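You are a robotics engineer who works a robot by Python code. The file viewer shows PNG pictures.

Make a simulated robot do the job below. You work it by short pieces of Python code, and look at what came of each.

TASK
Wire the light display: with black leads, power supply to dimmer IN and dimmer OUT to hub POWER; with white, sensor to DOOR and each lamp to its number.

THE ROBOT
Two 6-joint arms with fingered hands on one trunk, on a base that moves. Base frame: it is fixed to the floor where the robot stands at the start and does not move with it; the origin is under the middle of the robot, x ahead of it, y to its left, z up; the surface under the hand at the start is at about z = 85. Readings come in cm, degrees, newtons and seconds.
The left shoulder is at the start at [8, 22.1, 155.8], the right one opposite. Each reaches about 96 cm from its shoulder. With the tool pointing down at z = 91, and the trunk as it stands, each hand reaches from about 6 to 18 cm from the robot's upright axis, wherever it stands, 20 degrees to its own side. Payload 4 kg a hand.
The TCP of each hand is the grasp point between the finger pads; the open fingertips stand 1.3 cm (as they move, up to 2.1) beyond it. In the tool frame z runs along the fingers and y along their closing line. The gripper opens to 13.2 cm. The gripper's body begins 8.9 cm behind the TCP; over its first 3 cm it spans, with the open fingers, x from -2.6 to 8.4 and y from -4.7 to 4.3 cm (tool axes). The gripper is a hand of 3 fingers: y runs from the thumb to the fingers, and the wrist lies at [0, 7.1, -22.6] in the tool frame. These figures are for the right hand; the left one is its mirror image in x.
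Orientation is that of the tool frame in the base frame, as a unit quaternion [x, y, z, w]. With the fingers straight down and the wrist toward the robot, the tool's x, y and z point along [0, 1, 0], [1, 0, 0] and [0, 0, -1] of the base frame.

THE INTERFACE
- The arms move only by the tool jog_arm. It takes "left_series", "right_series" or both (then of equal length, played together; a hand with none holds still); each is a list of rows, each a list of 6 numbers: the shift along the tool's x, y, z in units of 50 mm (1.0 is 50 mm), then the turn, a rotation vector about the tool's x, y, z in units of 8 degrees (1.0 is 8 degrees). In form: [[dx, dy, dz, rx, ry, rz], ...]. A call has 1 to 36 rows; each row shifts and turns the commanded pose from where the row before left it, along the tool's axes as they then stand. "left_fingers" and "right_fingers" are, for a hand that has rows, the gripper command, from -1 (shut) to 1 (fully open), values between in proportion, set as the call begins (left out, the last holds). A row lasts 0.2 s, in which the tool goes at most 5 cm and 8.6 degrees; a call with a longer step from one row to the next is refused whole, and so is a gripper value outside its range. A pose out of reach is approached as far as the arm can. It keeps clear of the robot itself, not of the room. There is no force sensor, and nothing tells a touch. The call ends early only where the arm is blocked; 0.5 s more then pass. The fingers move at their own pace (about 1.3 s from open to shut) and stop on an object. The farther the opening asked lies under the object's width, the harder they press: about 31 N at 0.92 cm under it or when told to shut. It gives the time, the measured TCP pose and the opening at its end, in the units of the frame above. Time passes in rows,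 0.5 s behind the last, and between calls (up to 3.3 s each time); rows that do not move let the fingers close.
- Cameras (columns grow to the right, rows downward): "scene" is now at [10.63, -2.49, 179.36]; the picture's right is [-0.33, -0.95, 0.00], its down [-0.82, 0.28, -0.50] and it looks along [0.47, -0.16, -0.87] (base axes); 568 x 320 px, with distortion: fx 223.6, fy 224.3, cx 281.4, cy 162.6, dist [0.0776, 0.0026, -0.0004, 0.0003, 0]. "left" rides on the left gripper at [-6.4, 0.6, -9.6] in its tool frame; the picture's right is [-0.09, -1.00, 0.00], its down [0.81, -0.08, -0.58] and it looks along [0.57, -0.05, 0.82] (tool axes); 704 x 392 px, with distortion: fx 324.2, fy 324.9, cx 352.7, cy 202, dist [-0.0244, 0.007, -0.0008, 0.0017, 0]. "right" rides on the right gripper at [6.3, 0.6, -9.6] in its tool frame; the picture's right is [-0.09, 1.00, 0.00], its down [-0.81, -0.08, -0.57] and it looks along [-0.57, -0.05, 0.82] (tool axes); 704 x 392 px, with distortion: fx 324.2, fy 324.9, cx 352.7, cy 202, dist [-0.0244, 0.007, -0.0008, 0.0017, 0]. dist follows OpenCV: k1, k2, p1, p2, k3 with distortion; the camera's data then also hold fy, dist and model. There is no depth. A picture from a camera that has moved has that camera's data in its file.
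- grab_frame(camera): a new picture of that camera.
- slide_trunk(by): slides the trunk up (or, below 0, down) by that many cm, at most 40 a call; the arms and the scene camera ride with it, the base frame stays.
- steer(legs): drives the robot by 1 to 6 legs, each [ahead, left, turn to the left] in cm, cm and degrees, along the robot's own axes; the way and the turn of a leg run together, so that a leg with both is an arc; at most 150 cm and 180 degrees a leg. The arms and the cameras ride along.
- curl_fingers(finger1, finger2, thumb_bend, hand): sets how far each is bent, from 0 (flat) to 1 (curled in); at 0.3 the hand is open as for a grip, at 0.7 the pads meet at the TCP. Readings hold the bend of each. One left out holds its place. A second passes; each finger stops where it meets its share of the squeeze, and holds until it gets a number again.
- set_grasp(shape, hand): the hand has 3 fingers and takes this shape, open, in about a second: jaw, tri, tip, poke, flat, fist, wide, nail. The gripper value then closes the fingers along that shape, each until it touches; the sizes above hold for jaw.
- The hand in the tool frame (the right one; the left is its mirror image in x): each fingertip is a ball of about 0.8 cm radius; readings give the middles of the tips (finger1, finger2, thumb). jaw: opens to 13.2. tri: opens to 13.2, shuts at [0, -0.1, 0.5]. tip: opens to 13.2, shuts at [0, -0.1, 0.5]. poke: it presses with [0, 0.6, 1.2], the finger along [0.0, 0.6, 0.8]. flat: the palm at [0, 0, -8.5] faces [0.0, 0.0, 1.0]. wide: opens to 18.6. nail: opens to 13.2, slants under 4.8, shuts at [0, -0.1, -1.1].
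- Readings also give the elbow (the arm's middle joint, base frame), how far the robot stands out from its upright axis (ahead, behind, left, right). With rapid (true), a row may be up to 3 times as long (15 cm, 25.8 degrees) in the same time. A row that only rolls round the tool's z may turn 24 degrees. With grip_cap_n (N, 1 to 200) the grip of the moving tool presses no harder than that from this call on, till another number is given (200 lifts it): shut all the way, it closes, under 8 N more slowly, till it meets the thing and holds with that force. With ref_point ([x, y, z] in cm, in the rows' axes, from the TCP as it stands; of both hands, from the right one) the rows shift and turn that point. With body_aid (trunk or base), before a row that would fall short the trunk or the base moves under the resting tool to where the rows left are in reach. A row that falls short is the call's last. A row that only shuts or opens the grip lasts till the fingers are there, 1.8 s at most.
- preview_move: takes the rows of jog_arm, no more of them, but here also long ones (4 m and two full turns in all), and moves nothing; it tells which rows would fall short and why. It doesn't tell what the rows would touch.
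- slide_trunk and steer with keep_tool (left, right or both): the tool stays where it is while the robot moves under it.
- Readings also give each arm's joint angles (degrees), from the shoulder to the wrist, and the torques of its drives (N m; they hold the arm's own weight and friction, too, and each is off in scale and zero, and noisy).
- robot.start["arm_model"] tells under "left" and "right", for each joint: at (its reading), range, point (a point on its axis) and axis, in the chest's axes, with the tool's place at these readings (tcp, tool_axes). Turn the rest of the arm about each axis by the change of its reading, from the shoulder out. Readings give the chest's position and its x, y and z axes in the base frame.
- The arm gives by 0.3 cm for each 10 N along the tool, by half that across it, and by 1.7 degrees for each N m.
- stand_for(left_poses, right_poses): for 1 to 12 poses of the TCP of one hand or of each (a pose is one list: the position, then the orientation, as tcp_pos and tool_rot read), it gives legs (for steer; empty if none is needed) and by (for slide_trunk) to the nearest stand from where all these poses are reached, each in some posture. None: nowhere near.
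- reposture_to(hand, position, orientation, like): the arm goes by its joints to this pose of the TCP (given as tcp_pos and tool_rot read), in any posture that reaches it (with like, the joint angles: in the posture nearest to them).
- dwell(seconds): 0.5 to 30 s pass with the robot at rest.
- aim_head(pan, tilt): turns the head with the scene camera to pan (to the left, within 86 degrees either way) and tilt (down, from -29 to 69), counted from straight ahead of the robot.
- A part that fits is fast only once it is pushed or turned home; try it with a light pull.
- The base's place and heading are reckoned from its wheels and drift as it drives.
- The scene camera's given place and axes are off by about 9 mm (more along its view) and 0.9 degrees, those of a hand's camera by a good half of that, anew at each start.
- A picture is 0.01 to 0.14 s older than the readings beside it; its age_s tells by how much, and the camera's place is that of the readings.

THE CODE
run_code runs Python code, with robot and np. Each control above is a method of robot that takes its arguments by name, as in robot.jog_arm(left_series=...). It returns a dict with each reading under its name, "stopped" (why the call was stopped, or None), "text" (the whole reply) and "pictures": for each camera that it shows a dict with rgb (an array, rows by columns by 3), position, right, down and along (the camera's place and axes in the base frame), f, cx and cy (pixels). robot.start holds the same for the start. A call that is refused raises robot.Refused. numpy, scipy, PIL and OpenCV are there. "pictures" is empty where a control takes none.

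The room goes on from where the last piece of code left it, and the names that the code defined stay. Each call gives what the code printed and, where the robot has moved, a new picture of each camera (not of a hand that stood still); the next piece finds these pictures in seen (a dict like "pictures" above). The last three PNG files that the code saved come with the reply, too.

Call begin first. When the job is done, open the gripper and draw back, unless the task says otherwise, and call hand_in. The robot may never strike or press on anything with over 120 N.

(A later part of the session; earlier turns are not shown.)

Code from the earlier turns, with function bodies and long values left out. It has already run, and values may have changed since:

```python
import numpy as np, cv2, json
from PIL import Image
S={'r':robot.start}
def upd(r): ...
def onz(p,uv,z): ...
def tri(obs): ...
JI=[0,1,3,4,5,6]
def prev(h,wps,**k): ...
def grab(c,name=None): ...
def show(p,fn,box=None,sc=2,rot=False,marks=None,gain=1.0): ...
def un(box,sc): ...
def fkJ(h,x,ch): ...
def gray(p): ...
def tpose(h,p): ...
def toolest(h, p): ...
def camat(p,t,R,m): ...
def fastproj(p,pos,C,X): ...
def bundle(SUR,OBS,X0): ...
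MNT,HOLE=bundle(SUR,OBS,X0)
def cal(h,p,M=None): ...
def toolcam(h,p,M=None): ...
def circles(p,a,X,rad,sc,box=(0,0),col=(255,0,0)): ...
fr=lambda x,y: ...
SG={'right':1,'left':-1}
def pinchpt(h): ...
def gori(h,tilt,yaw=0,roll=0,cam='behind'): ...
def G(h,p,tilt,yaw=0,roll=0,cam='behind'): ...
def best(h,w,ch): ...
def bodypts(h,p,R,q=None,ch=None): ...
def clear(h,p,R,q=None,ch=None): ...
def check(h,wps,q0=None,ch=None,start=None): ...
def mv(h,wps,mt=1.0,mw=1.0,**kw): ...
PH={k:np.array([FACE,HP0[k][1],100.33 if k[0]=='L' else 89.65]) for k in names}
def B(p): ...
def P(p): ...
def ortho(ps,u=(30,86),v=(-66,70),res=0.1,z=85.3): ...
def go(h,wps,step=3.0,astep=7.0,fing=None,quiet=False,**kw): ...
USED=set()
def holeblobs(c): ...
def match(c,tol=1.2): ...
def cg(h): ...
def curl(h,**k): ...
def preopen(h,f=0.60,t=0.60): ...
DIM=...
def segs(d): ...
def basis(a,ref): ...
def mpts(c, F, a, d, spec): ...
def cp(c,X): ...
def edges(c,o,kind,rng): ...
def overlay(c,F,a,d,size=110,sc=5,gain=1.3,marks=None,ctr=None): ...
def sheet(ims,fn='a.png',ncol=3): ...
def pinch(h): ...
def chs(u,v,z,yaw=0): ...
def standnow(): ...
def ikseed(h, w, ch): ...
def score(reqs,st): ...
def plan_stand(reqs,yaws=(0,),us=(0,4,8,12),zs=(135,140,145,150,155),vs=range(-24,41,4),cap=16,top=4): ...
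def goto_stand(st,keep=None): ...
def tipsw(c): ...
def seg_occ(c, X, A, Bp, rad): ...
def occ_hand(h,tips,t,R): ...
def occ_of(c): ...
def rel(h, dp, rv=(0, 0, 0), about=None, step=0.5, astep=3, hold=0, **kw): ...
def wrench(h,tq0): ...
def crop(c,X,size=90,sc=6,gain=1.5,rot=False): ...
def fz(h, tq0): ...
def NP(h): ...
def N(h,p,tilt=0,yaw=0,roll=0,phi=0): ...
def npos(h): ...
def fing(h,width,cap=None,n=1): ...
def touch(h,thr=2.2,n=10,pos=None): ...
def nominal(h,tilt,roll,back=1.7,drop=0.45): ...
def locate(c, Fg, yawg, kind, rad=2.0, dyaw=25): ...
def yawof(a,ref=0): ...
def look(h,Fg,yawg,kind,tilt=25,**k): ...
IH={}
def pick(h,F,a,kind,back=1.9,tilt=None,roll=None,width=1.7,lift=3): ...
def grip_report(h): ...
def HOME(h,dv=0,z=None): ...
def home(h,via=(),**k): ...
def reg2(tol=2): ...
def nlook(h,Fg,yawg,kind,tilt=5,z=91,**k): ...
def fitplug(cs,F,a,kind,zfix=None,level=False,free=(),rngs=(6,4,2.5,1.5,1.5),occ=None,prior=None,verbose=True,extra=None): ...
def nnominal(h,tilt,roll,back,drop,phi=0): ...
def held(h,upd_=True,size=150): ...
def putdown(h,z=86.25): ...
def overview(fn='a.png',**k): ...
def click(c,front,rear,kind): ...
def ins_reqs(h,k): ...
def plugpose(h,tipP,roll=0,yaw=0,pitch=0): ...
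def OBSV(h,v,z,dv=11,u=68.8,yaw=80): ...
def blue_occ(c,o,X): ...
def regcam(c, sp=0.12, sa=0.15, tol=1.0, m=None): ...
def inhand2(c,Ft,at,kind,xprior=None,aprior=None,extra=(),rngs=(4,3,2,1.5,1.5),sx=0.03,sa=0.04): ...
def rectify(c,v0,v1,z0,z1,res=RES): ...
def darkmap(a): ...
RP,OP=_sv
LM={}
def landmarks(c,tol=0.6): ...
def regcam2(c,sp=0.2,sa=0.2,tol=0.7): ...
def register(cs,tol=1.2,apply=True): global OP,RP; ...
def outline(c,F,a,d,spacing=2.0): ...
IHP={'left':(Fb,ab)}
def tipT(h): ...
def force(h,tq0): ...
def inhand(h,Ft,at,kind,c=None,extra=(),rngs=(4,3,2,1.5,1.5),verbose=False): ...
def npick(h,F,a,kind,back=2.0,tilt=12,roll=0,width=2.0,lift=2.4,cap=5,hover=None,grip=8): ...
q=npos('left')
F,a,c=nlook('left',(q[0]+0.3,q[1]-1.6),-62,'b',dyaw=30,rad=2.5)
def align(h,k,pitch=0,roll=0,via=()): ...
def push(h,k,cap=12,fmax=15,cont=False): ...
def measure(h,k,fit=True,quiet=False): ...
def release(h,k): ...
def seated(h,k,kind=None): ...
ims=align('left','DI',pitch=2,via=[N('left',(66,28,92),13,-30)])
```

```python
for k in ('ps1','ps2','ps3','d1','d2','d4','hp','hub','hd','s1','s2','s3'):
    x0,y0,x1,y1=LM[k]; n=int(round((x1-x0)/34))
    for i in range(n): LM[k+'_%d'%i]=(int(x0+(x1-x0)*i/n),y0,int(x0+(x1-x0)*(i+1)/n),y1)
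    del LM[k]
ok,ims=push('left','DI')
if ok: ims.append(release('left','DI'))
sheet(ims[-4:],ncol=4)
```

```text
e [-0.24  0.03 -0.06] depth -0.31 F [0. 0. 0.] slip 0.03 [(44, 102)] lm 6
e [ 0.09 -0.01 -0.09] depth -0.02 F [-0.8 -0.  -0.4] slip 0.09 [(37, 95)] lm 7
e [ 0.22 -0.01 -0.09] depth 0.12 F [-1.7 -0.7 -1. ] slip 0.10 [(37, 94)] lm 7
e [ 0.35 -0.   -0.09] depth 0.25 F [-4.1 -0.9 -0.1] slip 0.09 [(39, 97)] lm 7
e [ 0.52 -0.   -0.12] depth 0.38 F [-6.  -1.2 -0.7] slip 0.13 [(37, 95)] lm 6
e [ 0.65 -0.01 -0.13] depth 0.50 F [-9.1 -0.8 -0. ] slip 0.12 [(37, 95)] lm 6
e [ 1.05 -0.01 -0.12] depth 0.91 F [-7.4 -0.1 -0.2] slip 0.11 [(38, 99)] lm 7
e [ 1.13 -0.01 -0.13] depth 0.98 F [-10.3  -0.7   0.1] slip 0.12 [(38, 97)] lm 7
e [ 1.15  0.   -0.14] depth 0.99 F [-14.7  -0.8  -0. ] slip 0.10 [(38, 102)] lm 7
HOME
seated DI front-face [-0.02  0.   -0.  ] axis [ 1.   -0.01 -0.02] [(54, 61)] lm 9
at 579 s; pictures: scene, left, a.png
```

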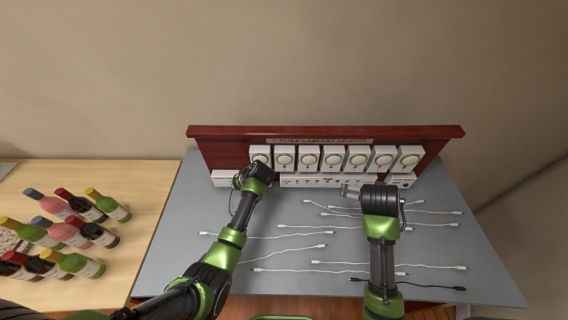

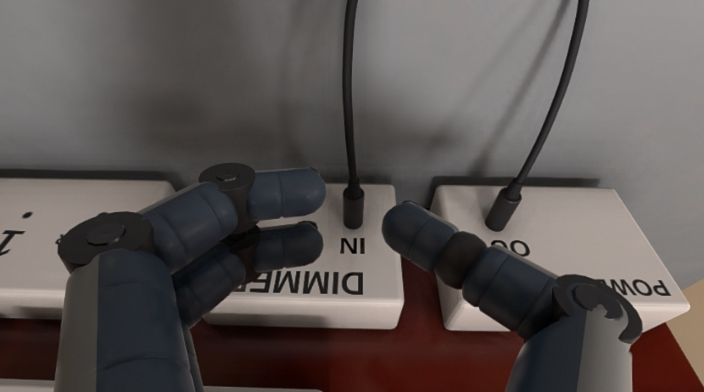

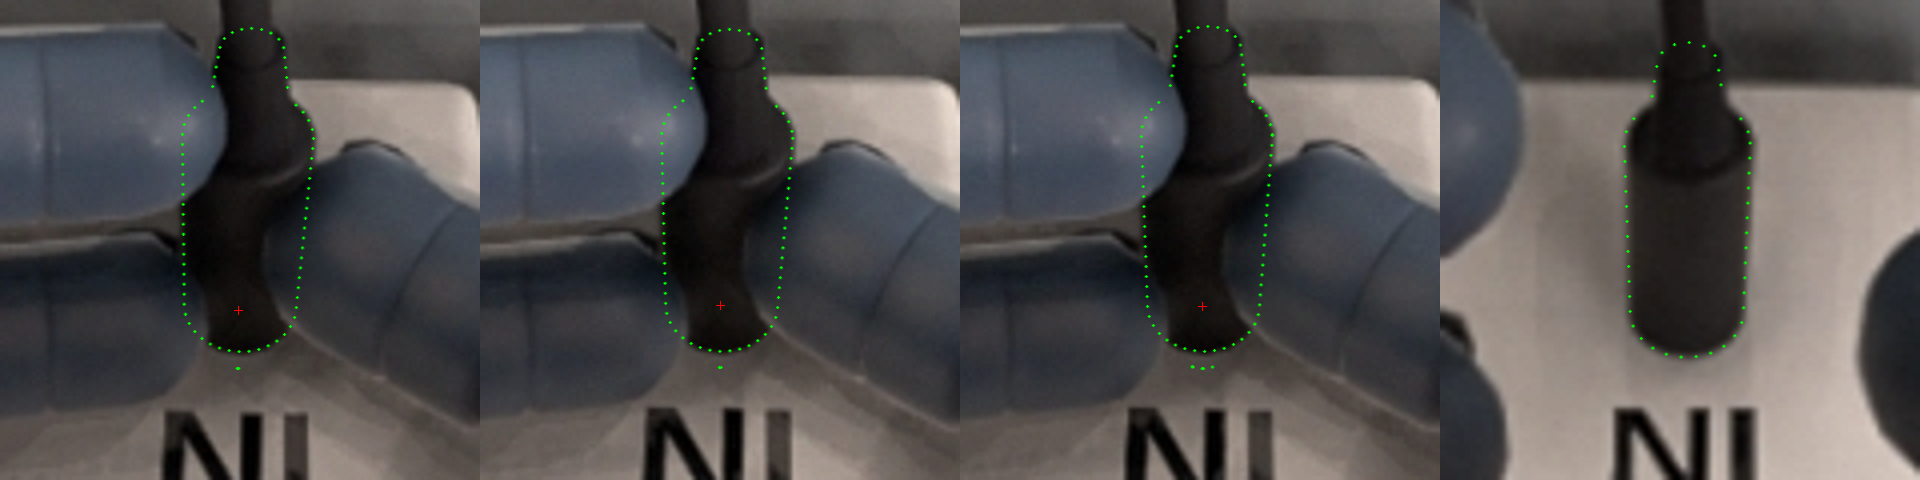

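```python
KZ={'w':85.67,'b':85.68}
home('left',via=[N('left',(64,30,99),25,-10)])
def pick_reqs(h,p,yaw,tilt=14): return [(h,N(h,(p[0],p[1],86),tilt,yaw)),(h,N(h,(p[0],p[1],92),5,yaw))]
def ins_reqs(h,k):
    _,v,z=PH[k]; return [(h,N(h,(76.3,v,z+0.4),15,0)),(h,N(h,(69,v,z+3),15,0))]
st=plan_stand(pick_reqs('right',(41,-9),90)); st2=plan_stand(ins_reqs('right','DO'))
goto_stand((4,-8,145,0)); reg2(); overview('b.png')
F,a,c=nlook('right',(41,-8),90,'b'); sheet([overlay(c,F,a,DIM['b'],size=150,sc=4,gain=2)])
```

```text
now [ 11.82  16.73 150.08  -0.08] -49 [(24, (12, 0, 150, 0)), (24, (8, 0, 150, 0)), (25, (12, 0, 155, 0)), (26, (8, 0, 155, 0))]
now [ 11.82  16.73 150.08  -0.08] -50 [(17, (12, 32, 150, 0)), (19, (12, 36, 150, 0)), (16, (8, 36, 150, 0)), (17, (12, 36, 155, 0))]
stand [  3.82  -7.82 144.93  -0.12] [53.2, 29.0, 32.3, 32.4]
register n [46, 29] d [-0.23  0.36 -0.    0.03] rms 1.33
fit inliers [(88, 98)] bias [-0.26] 
located [40.95 -7.62 85.68] yaw 88.5 score 0.24
at 590 s; pictures: scene, right, left, b.png, a.png
```

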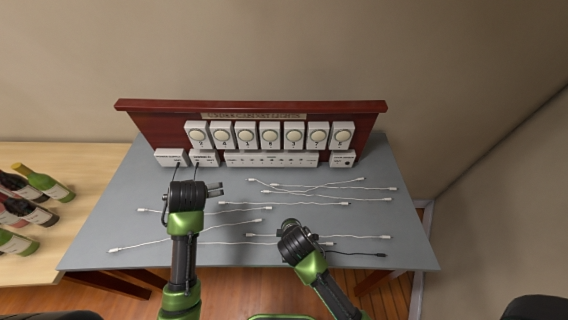

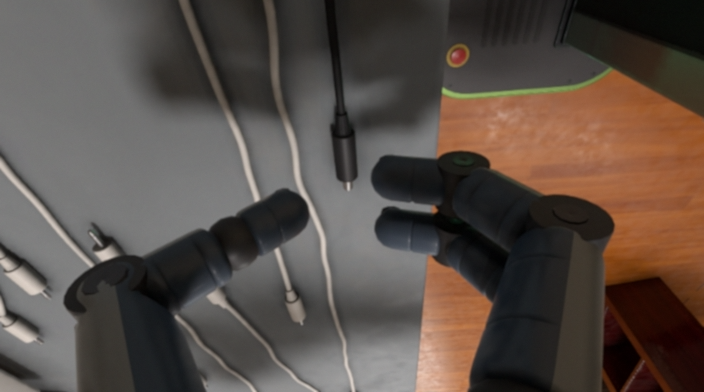

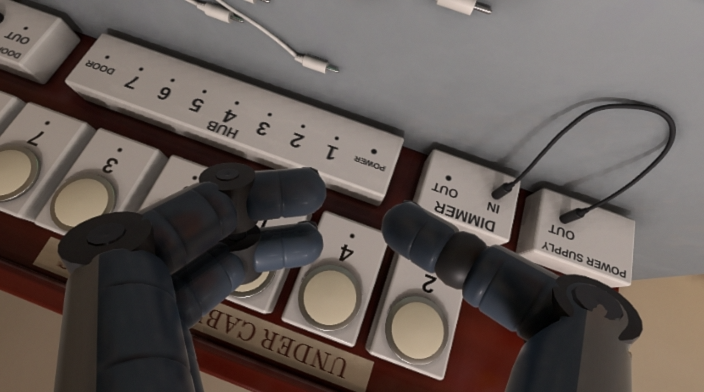

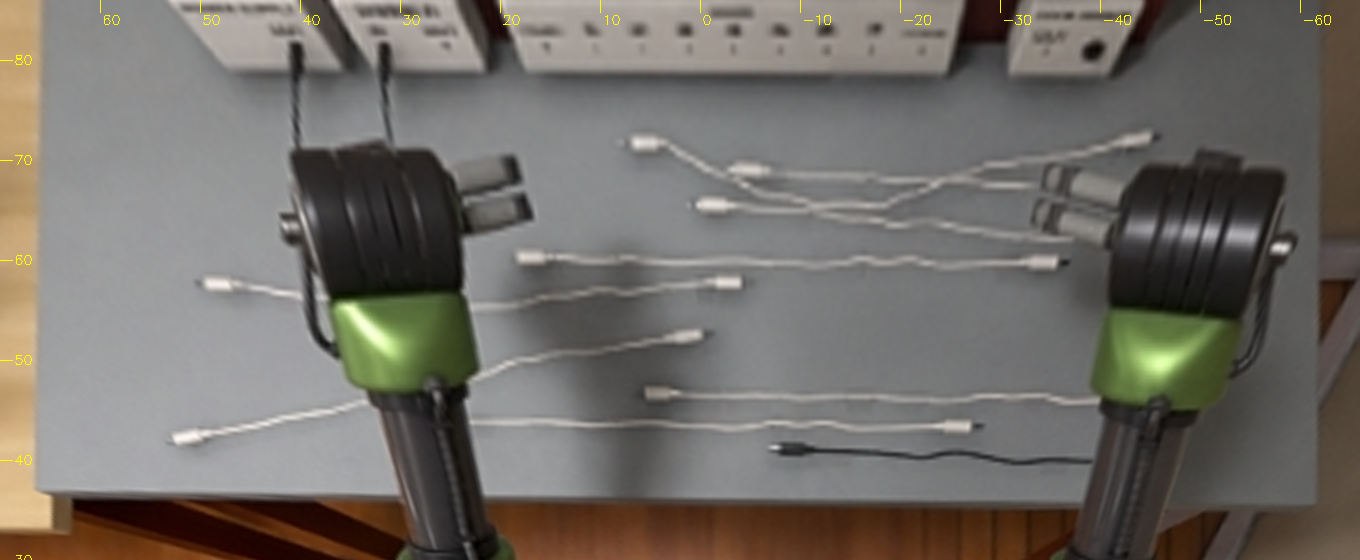

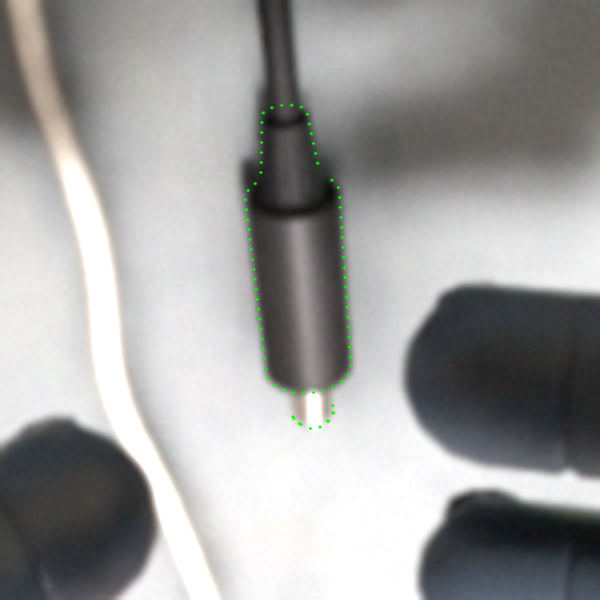

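```python
sheet([npick('right',F,a,'b',back=2.0,tilt=14,roll=0,width=1.8,lift=3)])
```

```text
touch 7 [40.89 -9.59 86.01] 3.9
closed [[1.21, 0.99, -1.14], [-1.16, 1.1, -1.11], [-0.03, -1.3, -1.22]] [40.82 -9.53 86.09] fz 3.5 moved [ 0.01  0.33 -0.  ] [(23, 106)]
fit [(26, 83)]
on table [-1.78  0.14 -0.26] [-0.97  0.09  0.24] lifted [-1.79  0.08 -0.23] [-0.94 -0.06  0.35] [[1.18, 1.07, -1.19], [-1.14, 1.08, -1.0], [0.02, -1.11, -1.23]]
at 600 s; pictures: scene, right, a.png
```

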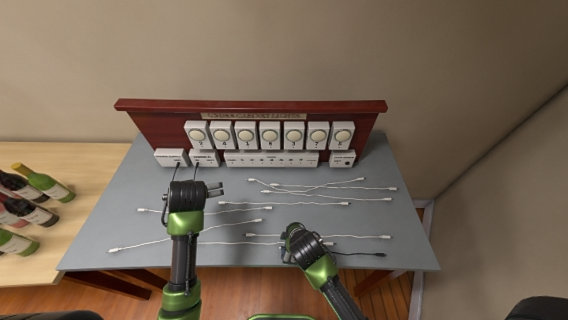

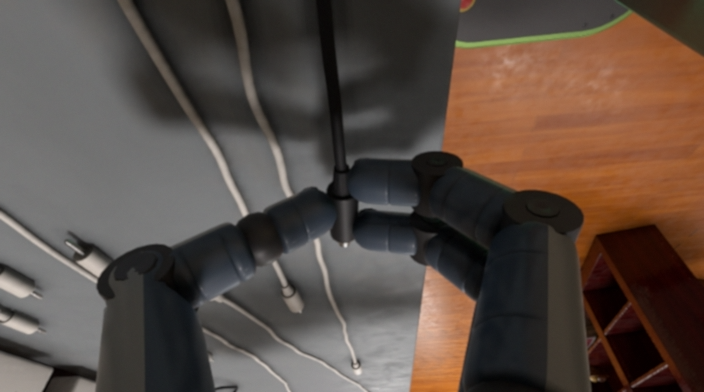

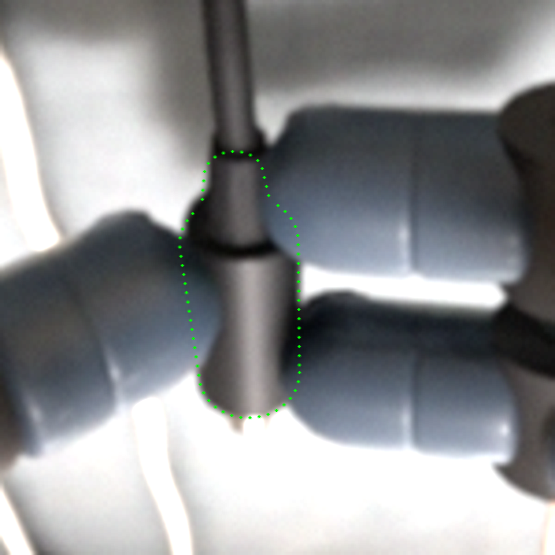

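```python
def inhand3(c,Ft,at,kind,sa=0.012,sx=0.02,dys=(-0.3,-0.15,0.0),days=(-0.11,-0.04)):
    best=None
    for y in dys:
        for ay in days:
            F0=np.array([Ft[0],y,Ft[2]]); a0=np.array([at[0],ay,at[2]]); a0/=np.linalg.norm(a0)
            r=inhand2(c,F0,a0,kind,xprior=np.array([Ft[0],-0.2,Ft[2]]),aprior=at,rngs=(4,2.5,1.5),sx=sx,sa=sa); s=S['fit'][0][0]
            if best is None or s>best[0]: best=(s,r,S['fit'])
    S['fit']=best[2]; return best[1]
cc=S['closed']; F3t,a3t=cc['R'].T@(F-cc['t']),cc['R'].T@a; print('pre-close',F3t,a3t)
r1=inhand3(cc,F3t,a3t,'b'); print(r1[:2],S['fit']); c=cg('right'); r2=inhand3(c,r1[0],r1[1],'b'); print(r2[:2],S['fit'])
sheet([overlay(cc,r1[2],r1[3],DIM['b'],size=110,sc=6,gain=1.7),overlay(c,r2[2],r2[3],DIM['b'],size=110,sc=6,gain=1.7)])
```

```text
pre-close [-1.76 -0.13 -0.26] [-0.97 -0.    0.24]
(array([-1.8 ,  0.1 , -0.23]), array([-0.96, -0.04,  0.26])) [(32, 98)]
(array([-1.83,  0.08, -0.23]), array([-0.96, -0.08,  0.26])) [(34, 92)]
at 600 s; pictures: a.png
```

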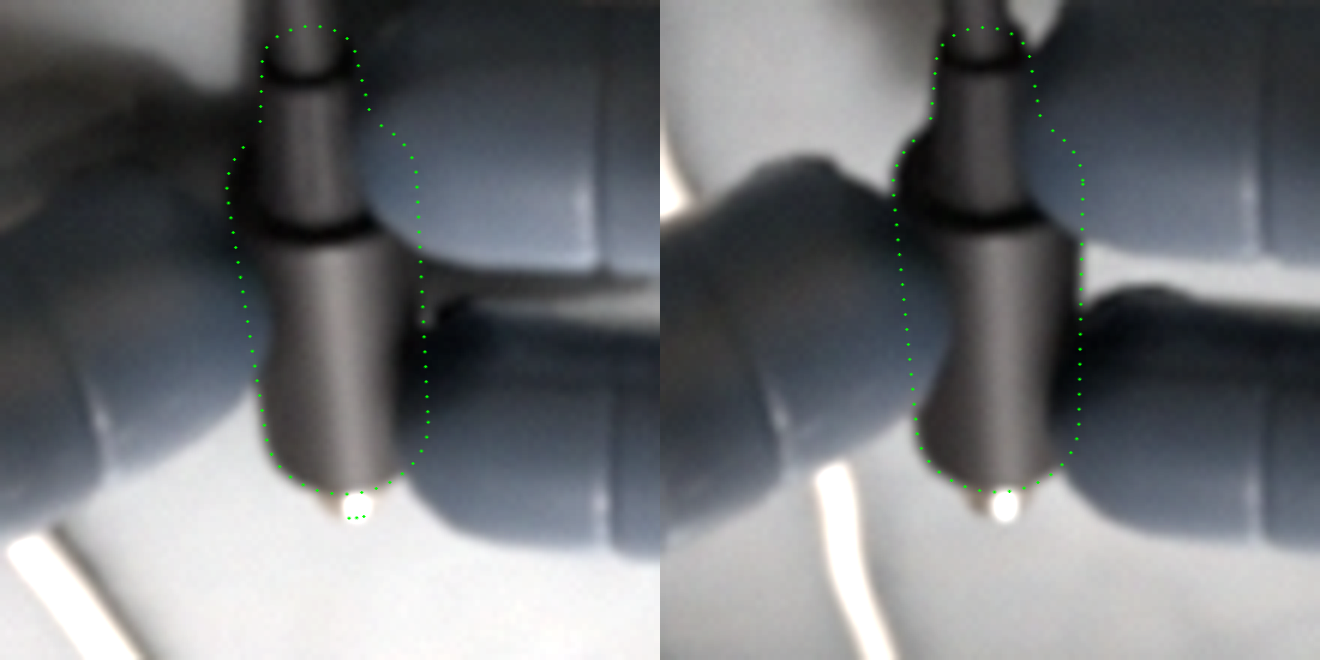

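```python
MNT['right']=(MNT['right'][0]+np.array([0,-0.22,0]),MNT['right'][1])
IH['right']=(r2[0]+[0,-0.22,0],r2[1],'b'); IHP['right']=IH['right'][:2]
def held(h,size=130):
    Ft,at,kind=IH[h]; c=cg(h); Ft2,at2,Fw,aw=inhand2(c,Ft,at,kind,xprior=IHP[h][0],aprior=IHP[h][1],rngs=(4,2.5,1.5),sx=0.015,sa=0.02); print('held',Ft2,at2,S['fit'],'tips',S['r'][h+'_fingertips'])
    IH[h]=(Ft2,at2,kind)
    return overlay(c,Fw,aw,DIM[kind],size=size,sc=480/size,gain=1.7 if kind=='b' else 1.2,ctr=(352,205))
def npick(h,F,a,kind,back=2.0,tilt=14,roll=0,width=2.0,lift=3,cap=5,hover=None,grip=8):
    yaw=yawof(a,60*SG[h]); g=P(F-a*back)
    mv(h,[N(h,(g[0],g[1],88.3),tilt,yaw,roll)],mt=0,fing=-1+width/6.6,quiet=True,mw=0.3)
    c=cg(h); F2,a2,_=fitplug([c],F,a,kind,level=True,zfix=KZ[kind],occ=blue_occ,rngs=(6,4,3,2,1.5),verbose=False)
    if S['fit'][0][0]>40 and np.linalg.norm(F2-F)<1.0: F=F+(F2-F)*(0.6 if np.linalg.norm(F2-F)<0.3 else 1); a=a2; g=P(F-a*back)
    else: print('near fit poor',S['fit'],(F2-F)@RP)
    e=g-P(c['t']+c['R']@NP(h)); rel(h,(e[0],e[1],86.5+0.021*tilt-npos(h)[2]+(hover or 0)),step=0.7)
    c=cg(h); e=g-P(c['t']+c['R']@NP(h))
    if np.hypot(e[0],e[1])>0.12: rel(h,(e[0]*0.7,e[1]*0.7,0))
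    tq0=touch(h,pos=npos)
    fing(h,0,cap=cap); c=cg(h); S['closed']=c
    Fp,ap_=c['R'].T@(F-c['t']),c['R'].T@a
    Ft0,at0,_,_=inhand3(c,Fp,ap_,kind); print('pre',Fp,'closed',Ft0,at0,S['fit'],'z %.2f'%P(c['t']+c['R']@NP(h))[2])
    rel(h,(0,0,lift),step=0.8); fing(h,0,cap=grip); c=cg(h)
    Ft,at,Fw,aw=inhand3(c,Ft0,at0,kind); IH[h]=(Ft,at,kind); IHP[h]=(Ft,at); print('lifted',Ft,at,S['fit'],S['r'][h+'_fingertips'])
    return overlay(c,Fw,aw,DIM[kind],size=130,sc=480/130,gain=1.7 if kind=='b' else 1.2,ctr=(352,205))
w=[N('right',(45,-15,100),25,80),N('right',(52,-26,112),50,60)]
print(check('right',w)); mv('right',w,step=1.5,astep=4)
upd(robot.slide_trunk(by=13)); print(npos('right'),standnow()); sheet([held('right')])
```

```text
{'margin': 9.6, 'jump': 5.8, 'err': 0.0, 'minq6': 61, 'table': 4.98, 'wall': 20.85, 'q': array([  14. ,   -8.8,    0. ,  137.4,   24.1,  -72.6, -139.8])}
right pinch at [ 52.53 -25.37 110.44] err [ 0.13 -0.08 -0.09] ang 0.2 q [14, -9, 0, 138, 24, -73, -140]
[ 52.29 -26.09 124.92] [  4.    -7.98 157.79  -0.15]
held [-1.84 -0.13 -0.22] [-0.96 -0.11  0.26] [(14, 91)] tips [[1.16, 0.4, -1.23], [-1.15, 0.4, -1.08], [-0.02, -0.36, -1.3]]
at 607 s; pictures: scene, right, left, a.png
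```

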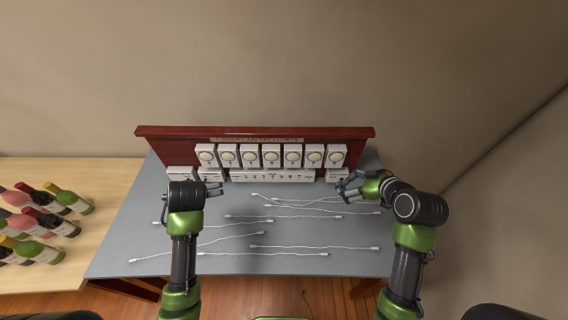

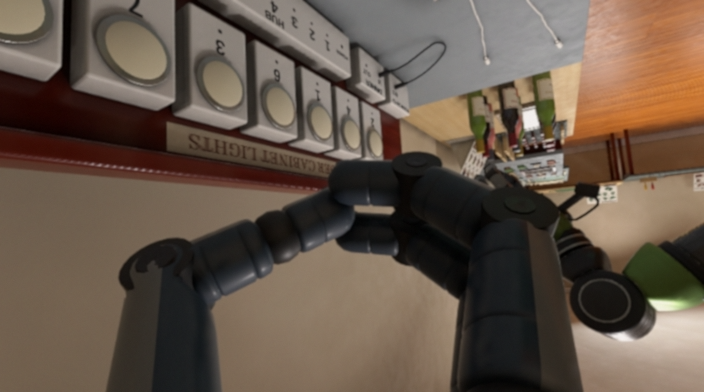

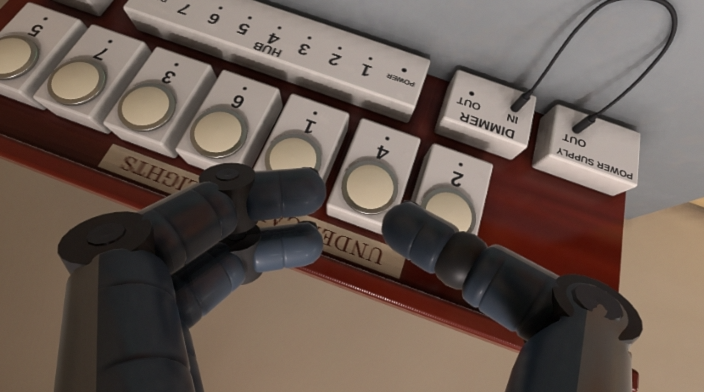

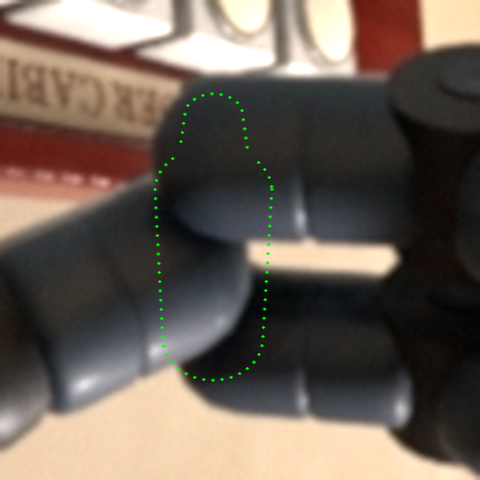

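```python
fing('right',2.3,cap=30); home('right',z=117)
upd(robot.aim_head(pan=-15,tilt=69)); p=grab('scene'); show(p,'a.png',box=(134,100,434,320),sc=5,gain=1.3)
print(standnow(),P(p['position']))
```

```text
[  4.03  -7.97 157.91  -0.15] [ 12.95  -9.6  180.34]
at 613 s; pictures: scene, right, a.png
```

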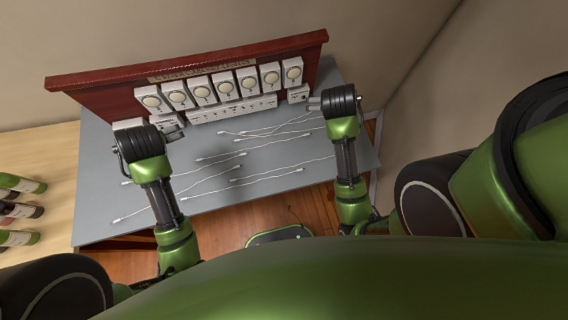

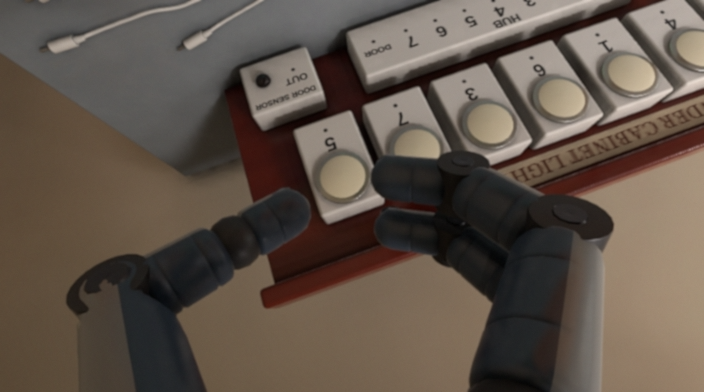

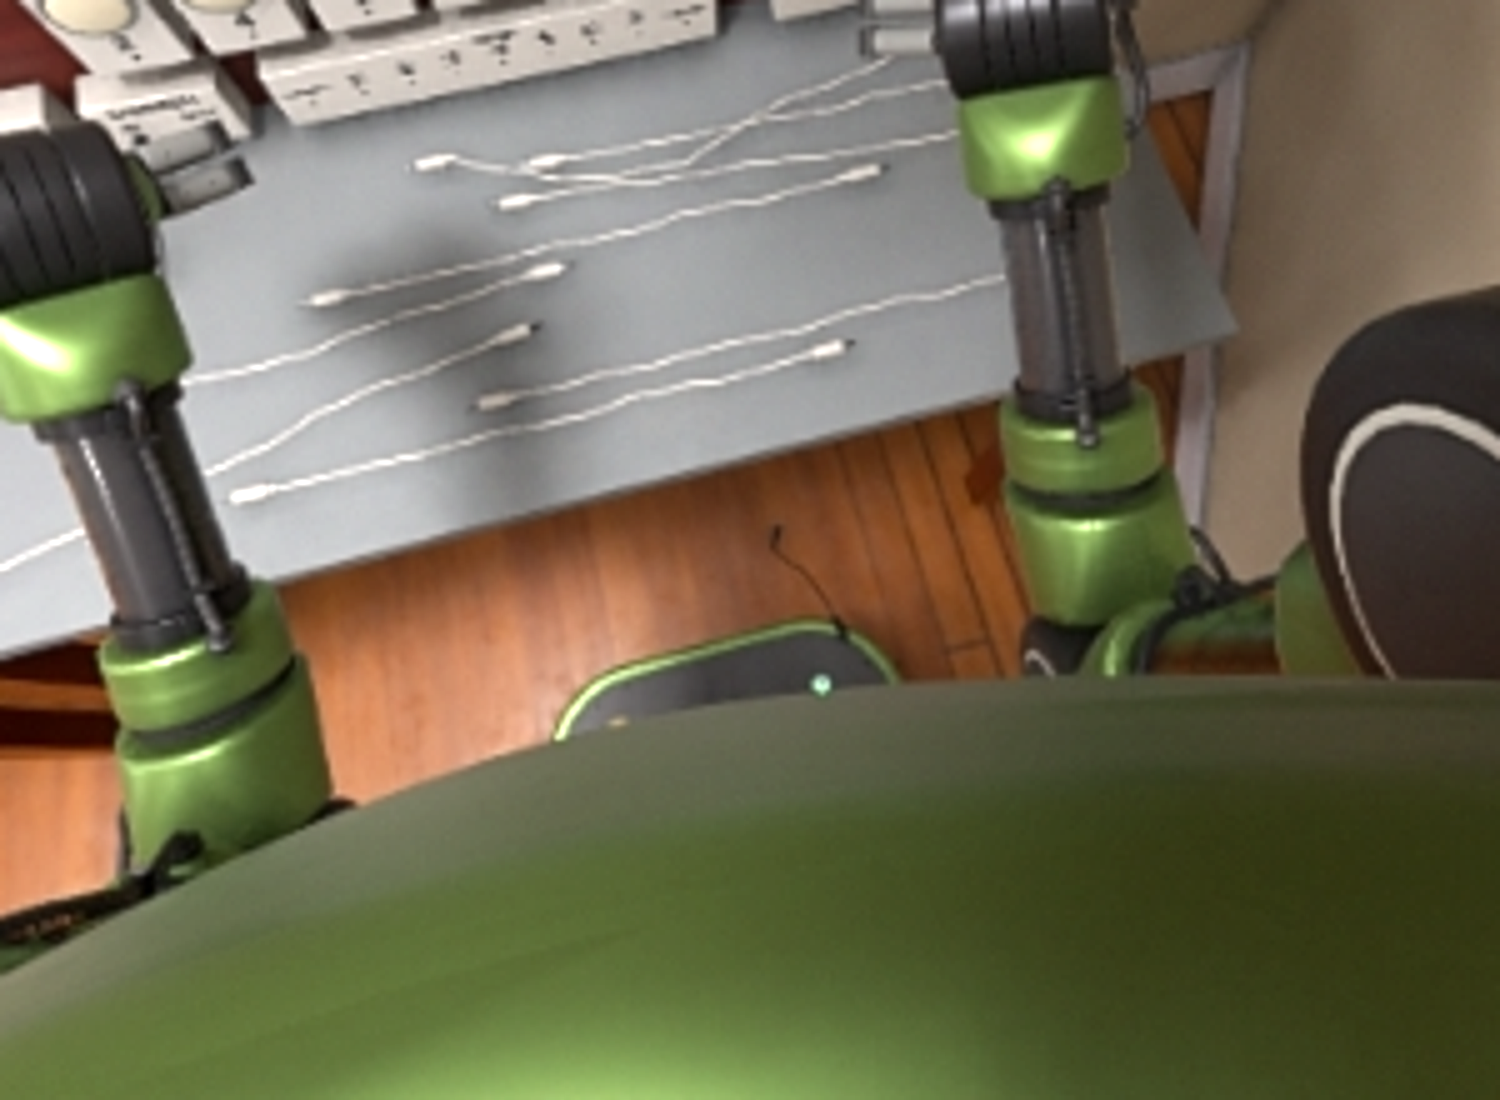

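```python
ps=p; f=un((134,100),5)
for z in (0,15,25,35): print(z,P(onz(ps,[f(777,535),f(842,632)],z)).round(1).tolist())
for a_ in (((38,-18,100),-10,70),((36,-22,100),0,50),((34,-16,100),0,90)):
    print(a_,check('right',[N('right',*a_)]))
```

```text
0 [[42.6, -24.0, -0.0], [25.7, -29.6, -0.0]]
15 [[40.1, -22.8, 15.0], [24.7, -28.0, 15.0]]
25 [[38.5, -22.0, 25.0], [23.9, -26.9, 25.0]]
35 [[36.8, -21.2, 35.0], [23.2, -25.8, 35.0]]
((38, -18, 100), -10, 70) {'margin': 14.6, 'jump': 4.7, 'err': 0.0, 'minq6': 83, 'table': 13.95, 'wall': 24.38, 'q': array([ -40.4,  -16. ,    0. ,  112.7,  -38.8,  -83.5, -123.4])}
((36, -22, 100), 0, 50) {'margin': 14.3, 'jump': 5.1, 'err': 0.0, 'minq6': 83, 'table': 14.16, 'wall': 24.93, 'q': array([ -33.5,  -23.6,    0. ,  118.8,  -38.2,  -83.5, -106.2])}
((34, -16, 100), 0, 90) {'margin': 13.5, 'jump': 4.7, 'err': 0.0, 'minq6': 65, 'table': 14.31, 'wall': 24.54, 'q': array([ -42.3,  -26.8,    0. ,  120.9,  -28.3,  -65.2, -132.4])}
at 613 s; pictures: none, as the robot has not moved
```

```python
w=[N('right',(45,-22,104),15,60),N('right',(33,-22,96),-18,80)]; print(check('right',w)); mv('right',w)
c=cg('right'); X,e=tri([(ps,f(842,632)),(c,cp(c,B([24,-27,25]))[0])]); 
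show(c,'a.png',box=(200,0,560,240),sc=4,gain=1.5,marks=cp(c,np.array([B([42.6,-24,0]),B([25.7,-29.6,0]),B([23.9,-26.9,25])])))
print(P(c['position']))
```

```text
{'margin': 14.7, 'jump': 5.9, 'err': 0.0, 'minq6': 65, 'table': 10.31, 'wall': 24.09, 'q': array([ -45.3,  -23.8,    0. ,  110.5,  -42.6,  -77.6, -125.4])}
right pinch at [ 33.02 -22.96  94.47] err [ 0.21  0.08 -0.22] ang 0.2 q [-46, -24, 0, 110, -43, -78, -124]
[ 31.48 -25.21 107.  ]
at 617 s; pictures: scene, right, a.png
```

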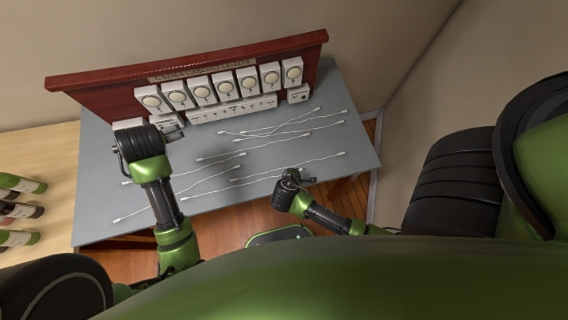

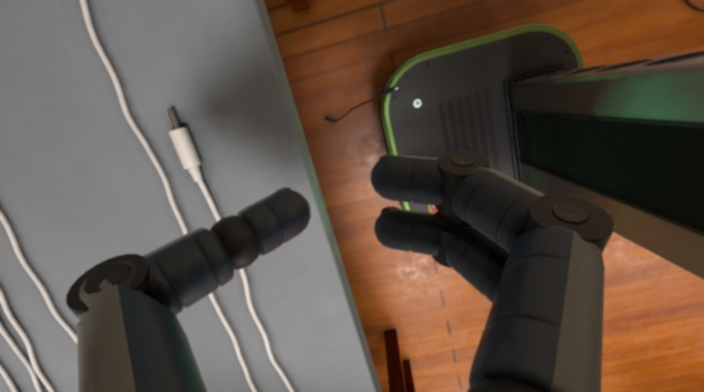

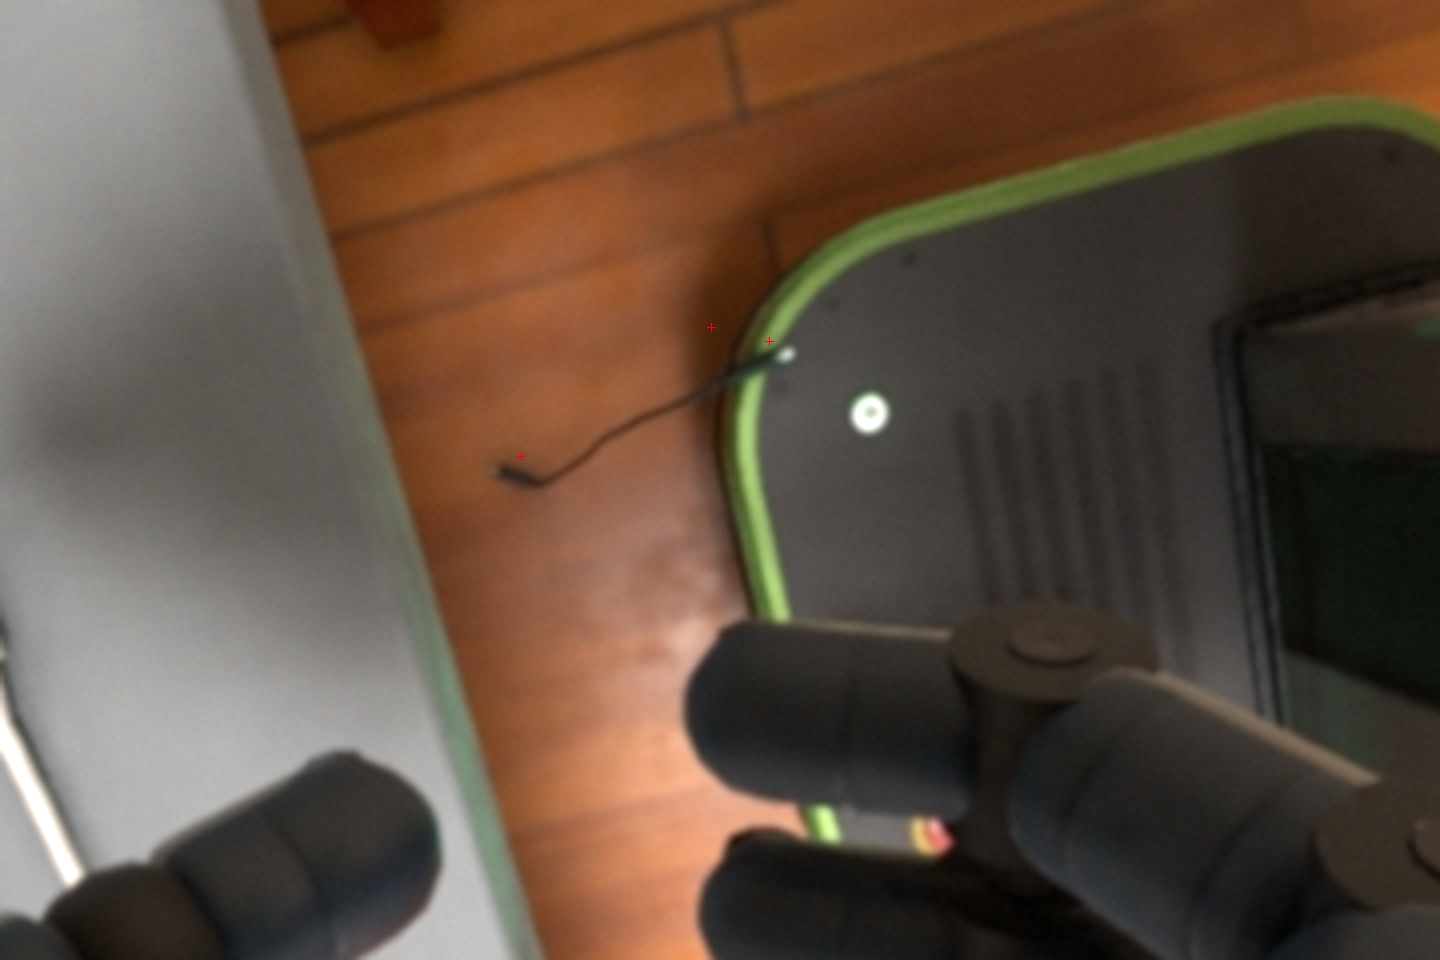

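```python
mv('right',[N('right',(45,-22,106),15,60),HOME('right',z=117)],quiet=True)
PS_=[]
for pan in (-86,86):
    upd(robot.aim_head(pan=pan,tilt=45)); PS_.append(grab('scene'))
upd(robot.aim_head(pan=0,tilt=52))
pl=dict(robot.start['pictures']['left'])
print(P(onz(pl,[(612,175),(655,365),(470,312),(520,318),(410,391)],0)))
Image.fromarray(np.vstack([show(p,None,sc=2) for p in PS_])).save('a.png')
```

```text
[[ -71.26   34.68   -0.  ]
 [-244.27  129.83   -0.  ]
 [ -78.25  142.19   -0.  ]
 [-110.79  132.54   -0.  ]
 [-102.41  246.6    -0.  ]]
at 628 s; pictures: scene, right, a.png
```

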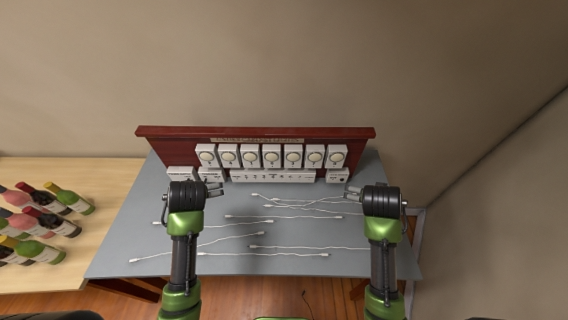

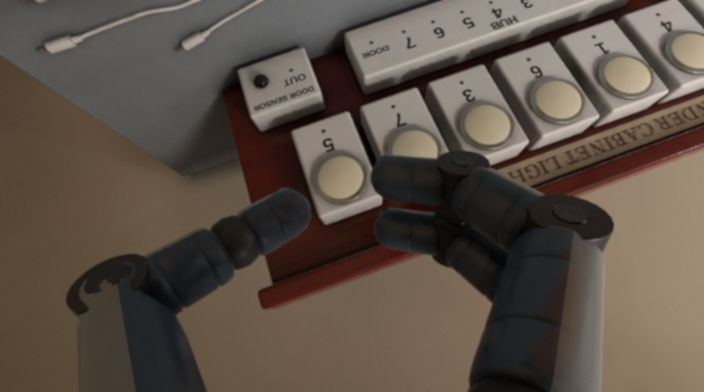

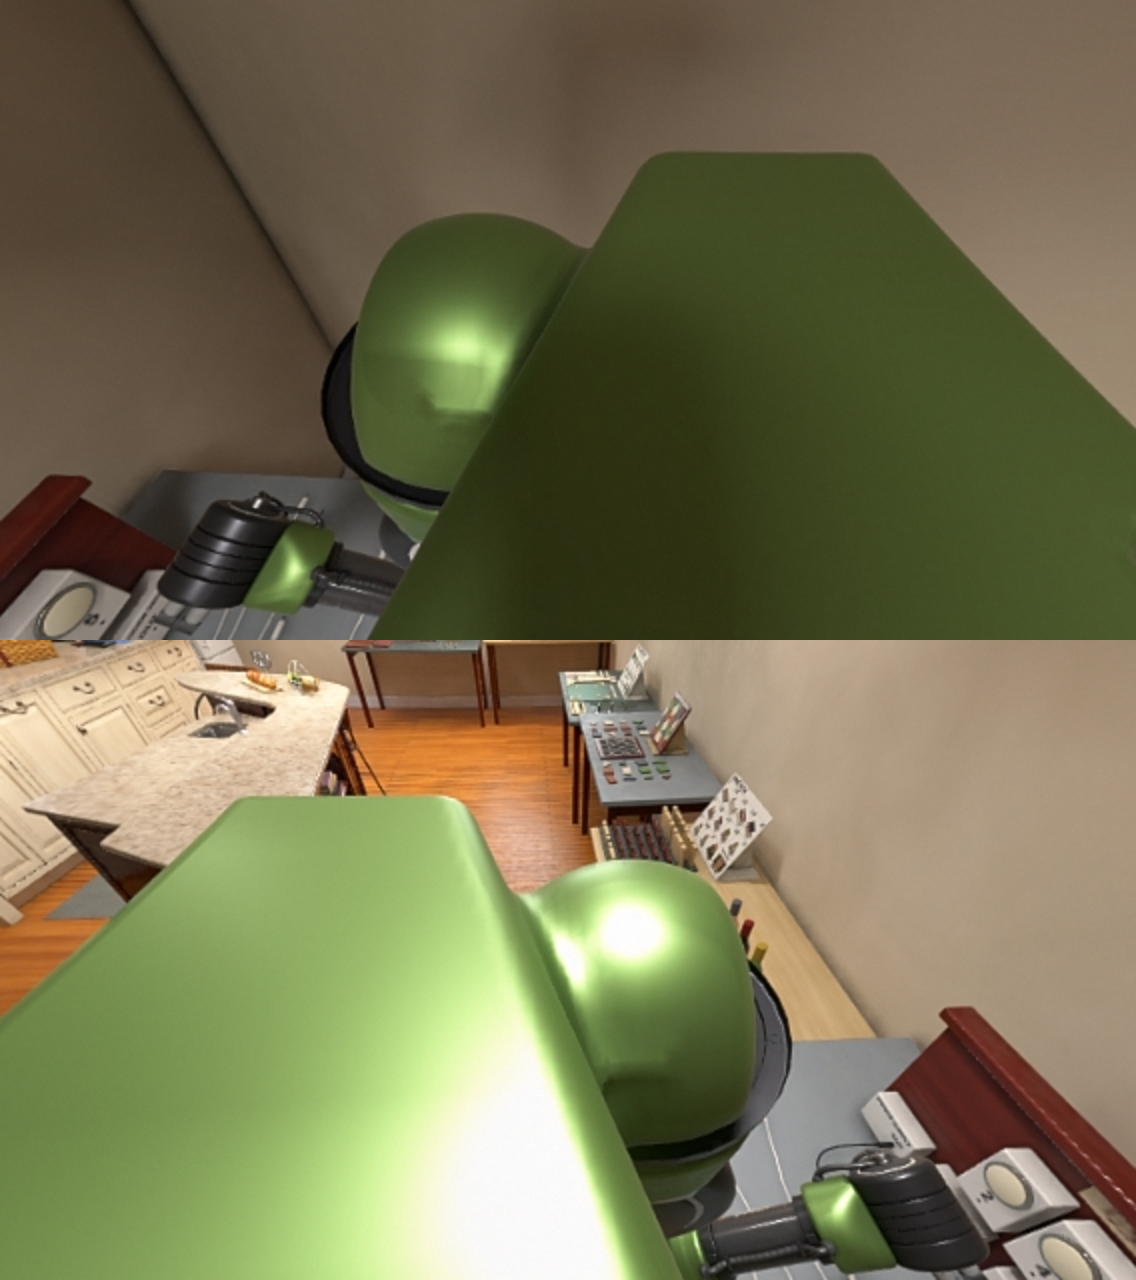

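```python
r=upd(robot.steer(legs=[[-36,3,0]])); print(standnow(),r['stands out'])
upd(robot.aim_head(pan=-10,tilt=60)); p=grab('scene'); ps=p
Image.fromarray(ortho(p,u=(-20,70),v=(-70,40),res=0.1,z=0.4)).save('a.png')
```

```text
[-31.54  -5.04 157.74   0.06] [52.2, 29.0, 32.4, 32.5]
at 632 s; pictures: scene, right, left, a.png
```

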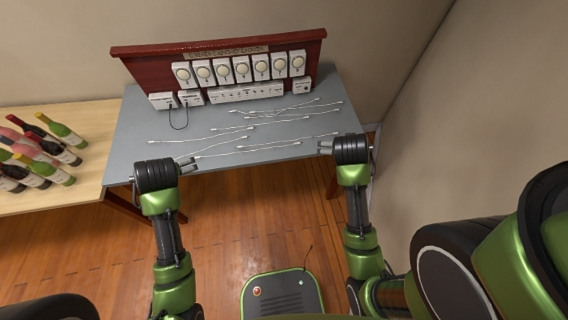

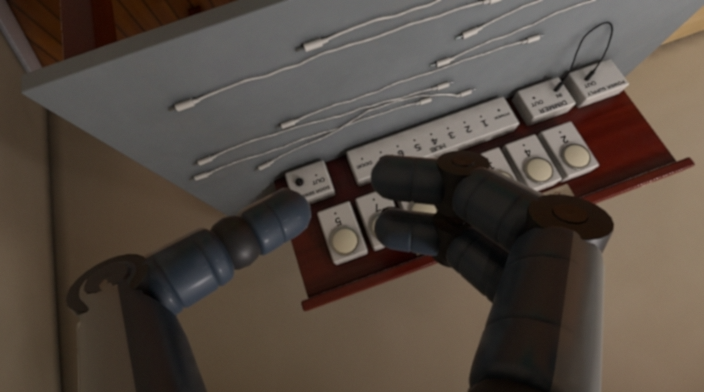

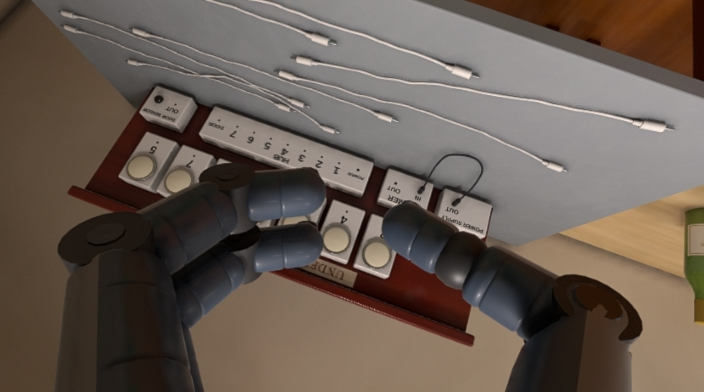

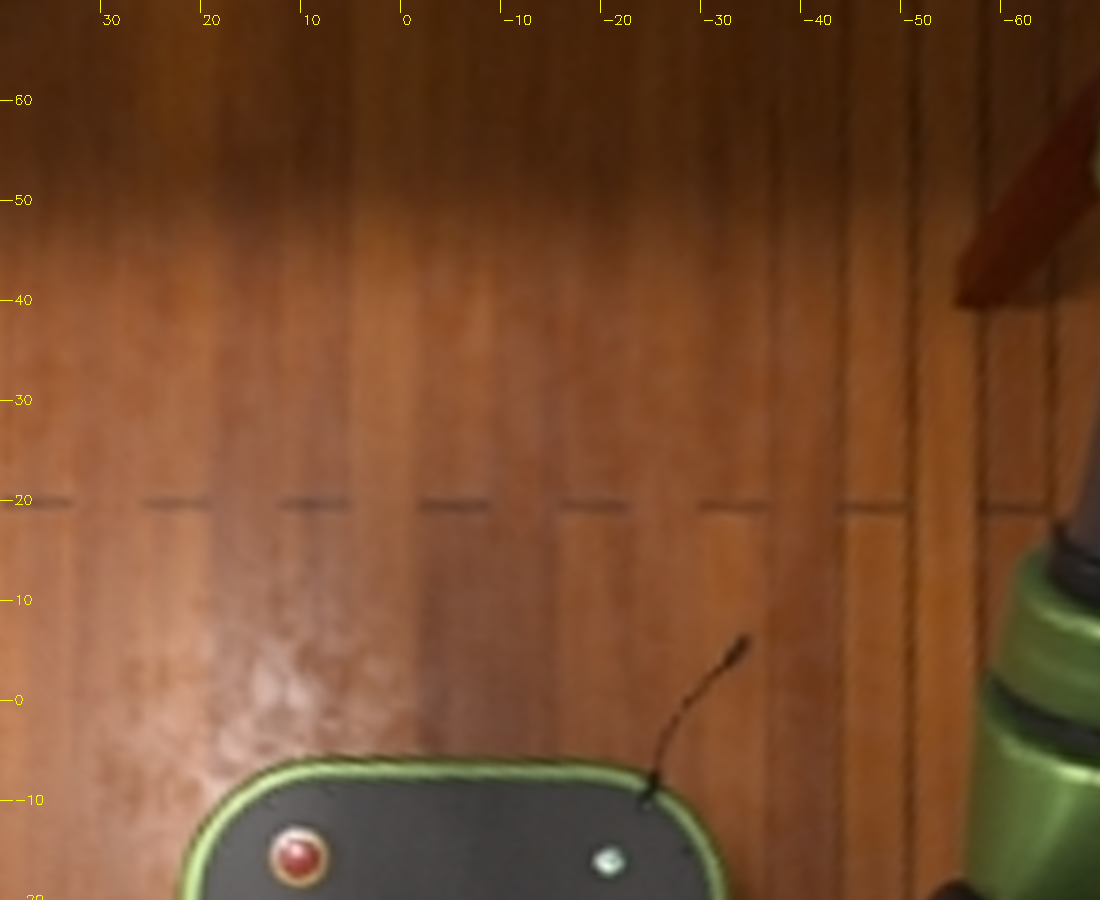

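```python
s=standnow()
for z in (78,85,92):
    print(z,[(yw,int(score([('right',N('right',(4.5,-33.5,zz),0,yw)) for zz in (1,7)],(s[0],s[1],z,0)))) for yw in (-60,-40,-20,0,30,120,140)])
    q,e=ikseed('right',N('right',(4.5,-33.5,1),0,-40),chs(s[0],s[1],z,0)); print(q,e,P(fkJ('right',q[JI],chs(s[0],s[1],z,0))[3]))
print(S['r']['trunk travel left (down, up)'])
```

```text
78 [(-60, 6), (-40, 13), (-20, 23), (0, 35), (30, 43), (120, -88), (140, -105)]
[  1.8   -0.11   0.    64.41 -30.33 -91.69 -45.23] 2.1735445616829665e-05 [[-24.08 -26.98  88.42]
 [-24.04 -26.98  78.06]
 [-20.16 -27.12  40.56]
 [-11.92 -27.38  32.44]
 [  9.07 -28.05  22.44]
 [  6.18 -31.5   17.07]]
85 [(-60, 2), (-40, 11), (-20, 18), (0, 24), (30, 31), (120, -104), (140, -118)]
[  1.79  11.62   0.    33.58 -31.46 -75.26 -35.39] 0.0004925894327966625 [[-24.08 -26.98  95.42]
 [-24.04 -26.98  85.06]
 [-12.62 -27.36  49.13]
 [ -7.49 -27.52  38.76]
 [  9.07 -28.05  22.44]
 [  6.18 -31.5   17.07]]
92 [(-60, -50), (-40, -50), (-20, -50), (0, -50), (30, -50), (120, -50), (140, -50)]
[  1.97  26.49   0.    -3.16 -33.98 -55.12 -24.4 ] 5.032461561618834 [[-24.08 -26.98 102.42]
 [-24.04 -26.98  92.06]
 [ -3.8  -27.7   60.27]
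 [ -2.9  -27.73  48.72]
 [  6.38 -28.07  27.4 ]
 [  3.51 -31.18  21.83]]
[-83.1, 0.9]
at 632 s; pictures: none, as the robot has not moved
```

```python
print(pinch('left'),pinch('right'),P(S['r']['left_elbow']),P(S['r']['right_elbow']))
upd(robot.slide_trunk(by=-39)); upd(robot.slide_trunk(by=-38.5)); print(standnow(),pinch('right'))
def clear_floor(h,p,R,q=None,ch=None):
    X,r=bodypts(h,p,R,q,ch); X=P(X); return (X[:,2]-r).min(), (34-X[:,0]-r).min()
clear_table=clear; clear=clear_floor
w=[N('right',(12,-32,20),20,0),N('right',(3.5,-32.5,9),3,-30)]; print(check('right',w)); r=prev('right',w)
```

```text
[ 18.99  18.98 116.84] [ 18.37 -28.77 117.16] [-24.59  16.9  120.22] [-24.98 -27.07 120.05]
[-31.47  -4.92  80.27   0.05] [ 18.36 -28.86  39.7 ]
{'margin': 16.3, 'jump': 5.2, 'err': 0.0, 'minq6': 79, 'table': 8.11, 'wall': 15.04, 'q': array([ -2.2,  -8.9,   0. ,  84.2, -34.6, -96.1, -54. ])}
every row is in reach
right fingertips at the last pose, as now bent (base frame): [[-8.7, -29.1, 8.8], [-7.3, -31.0, 8.9], [-11.1, -32.5, 8.9]]
at 643 s; pictures: scene, right, left
```

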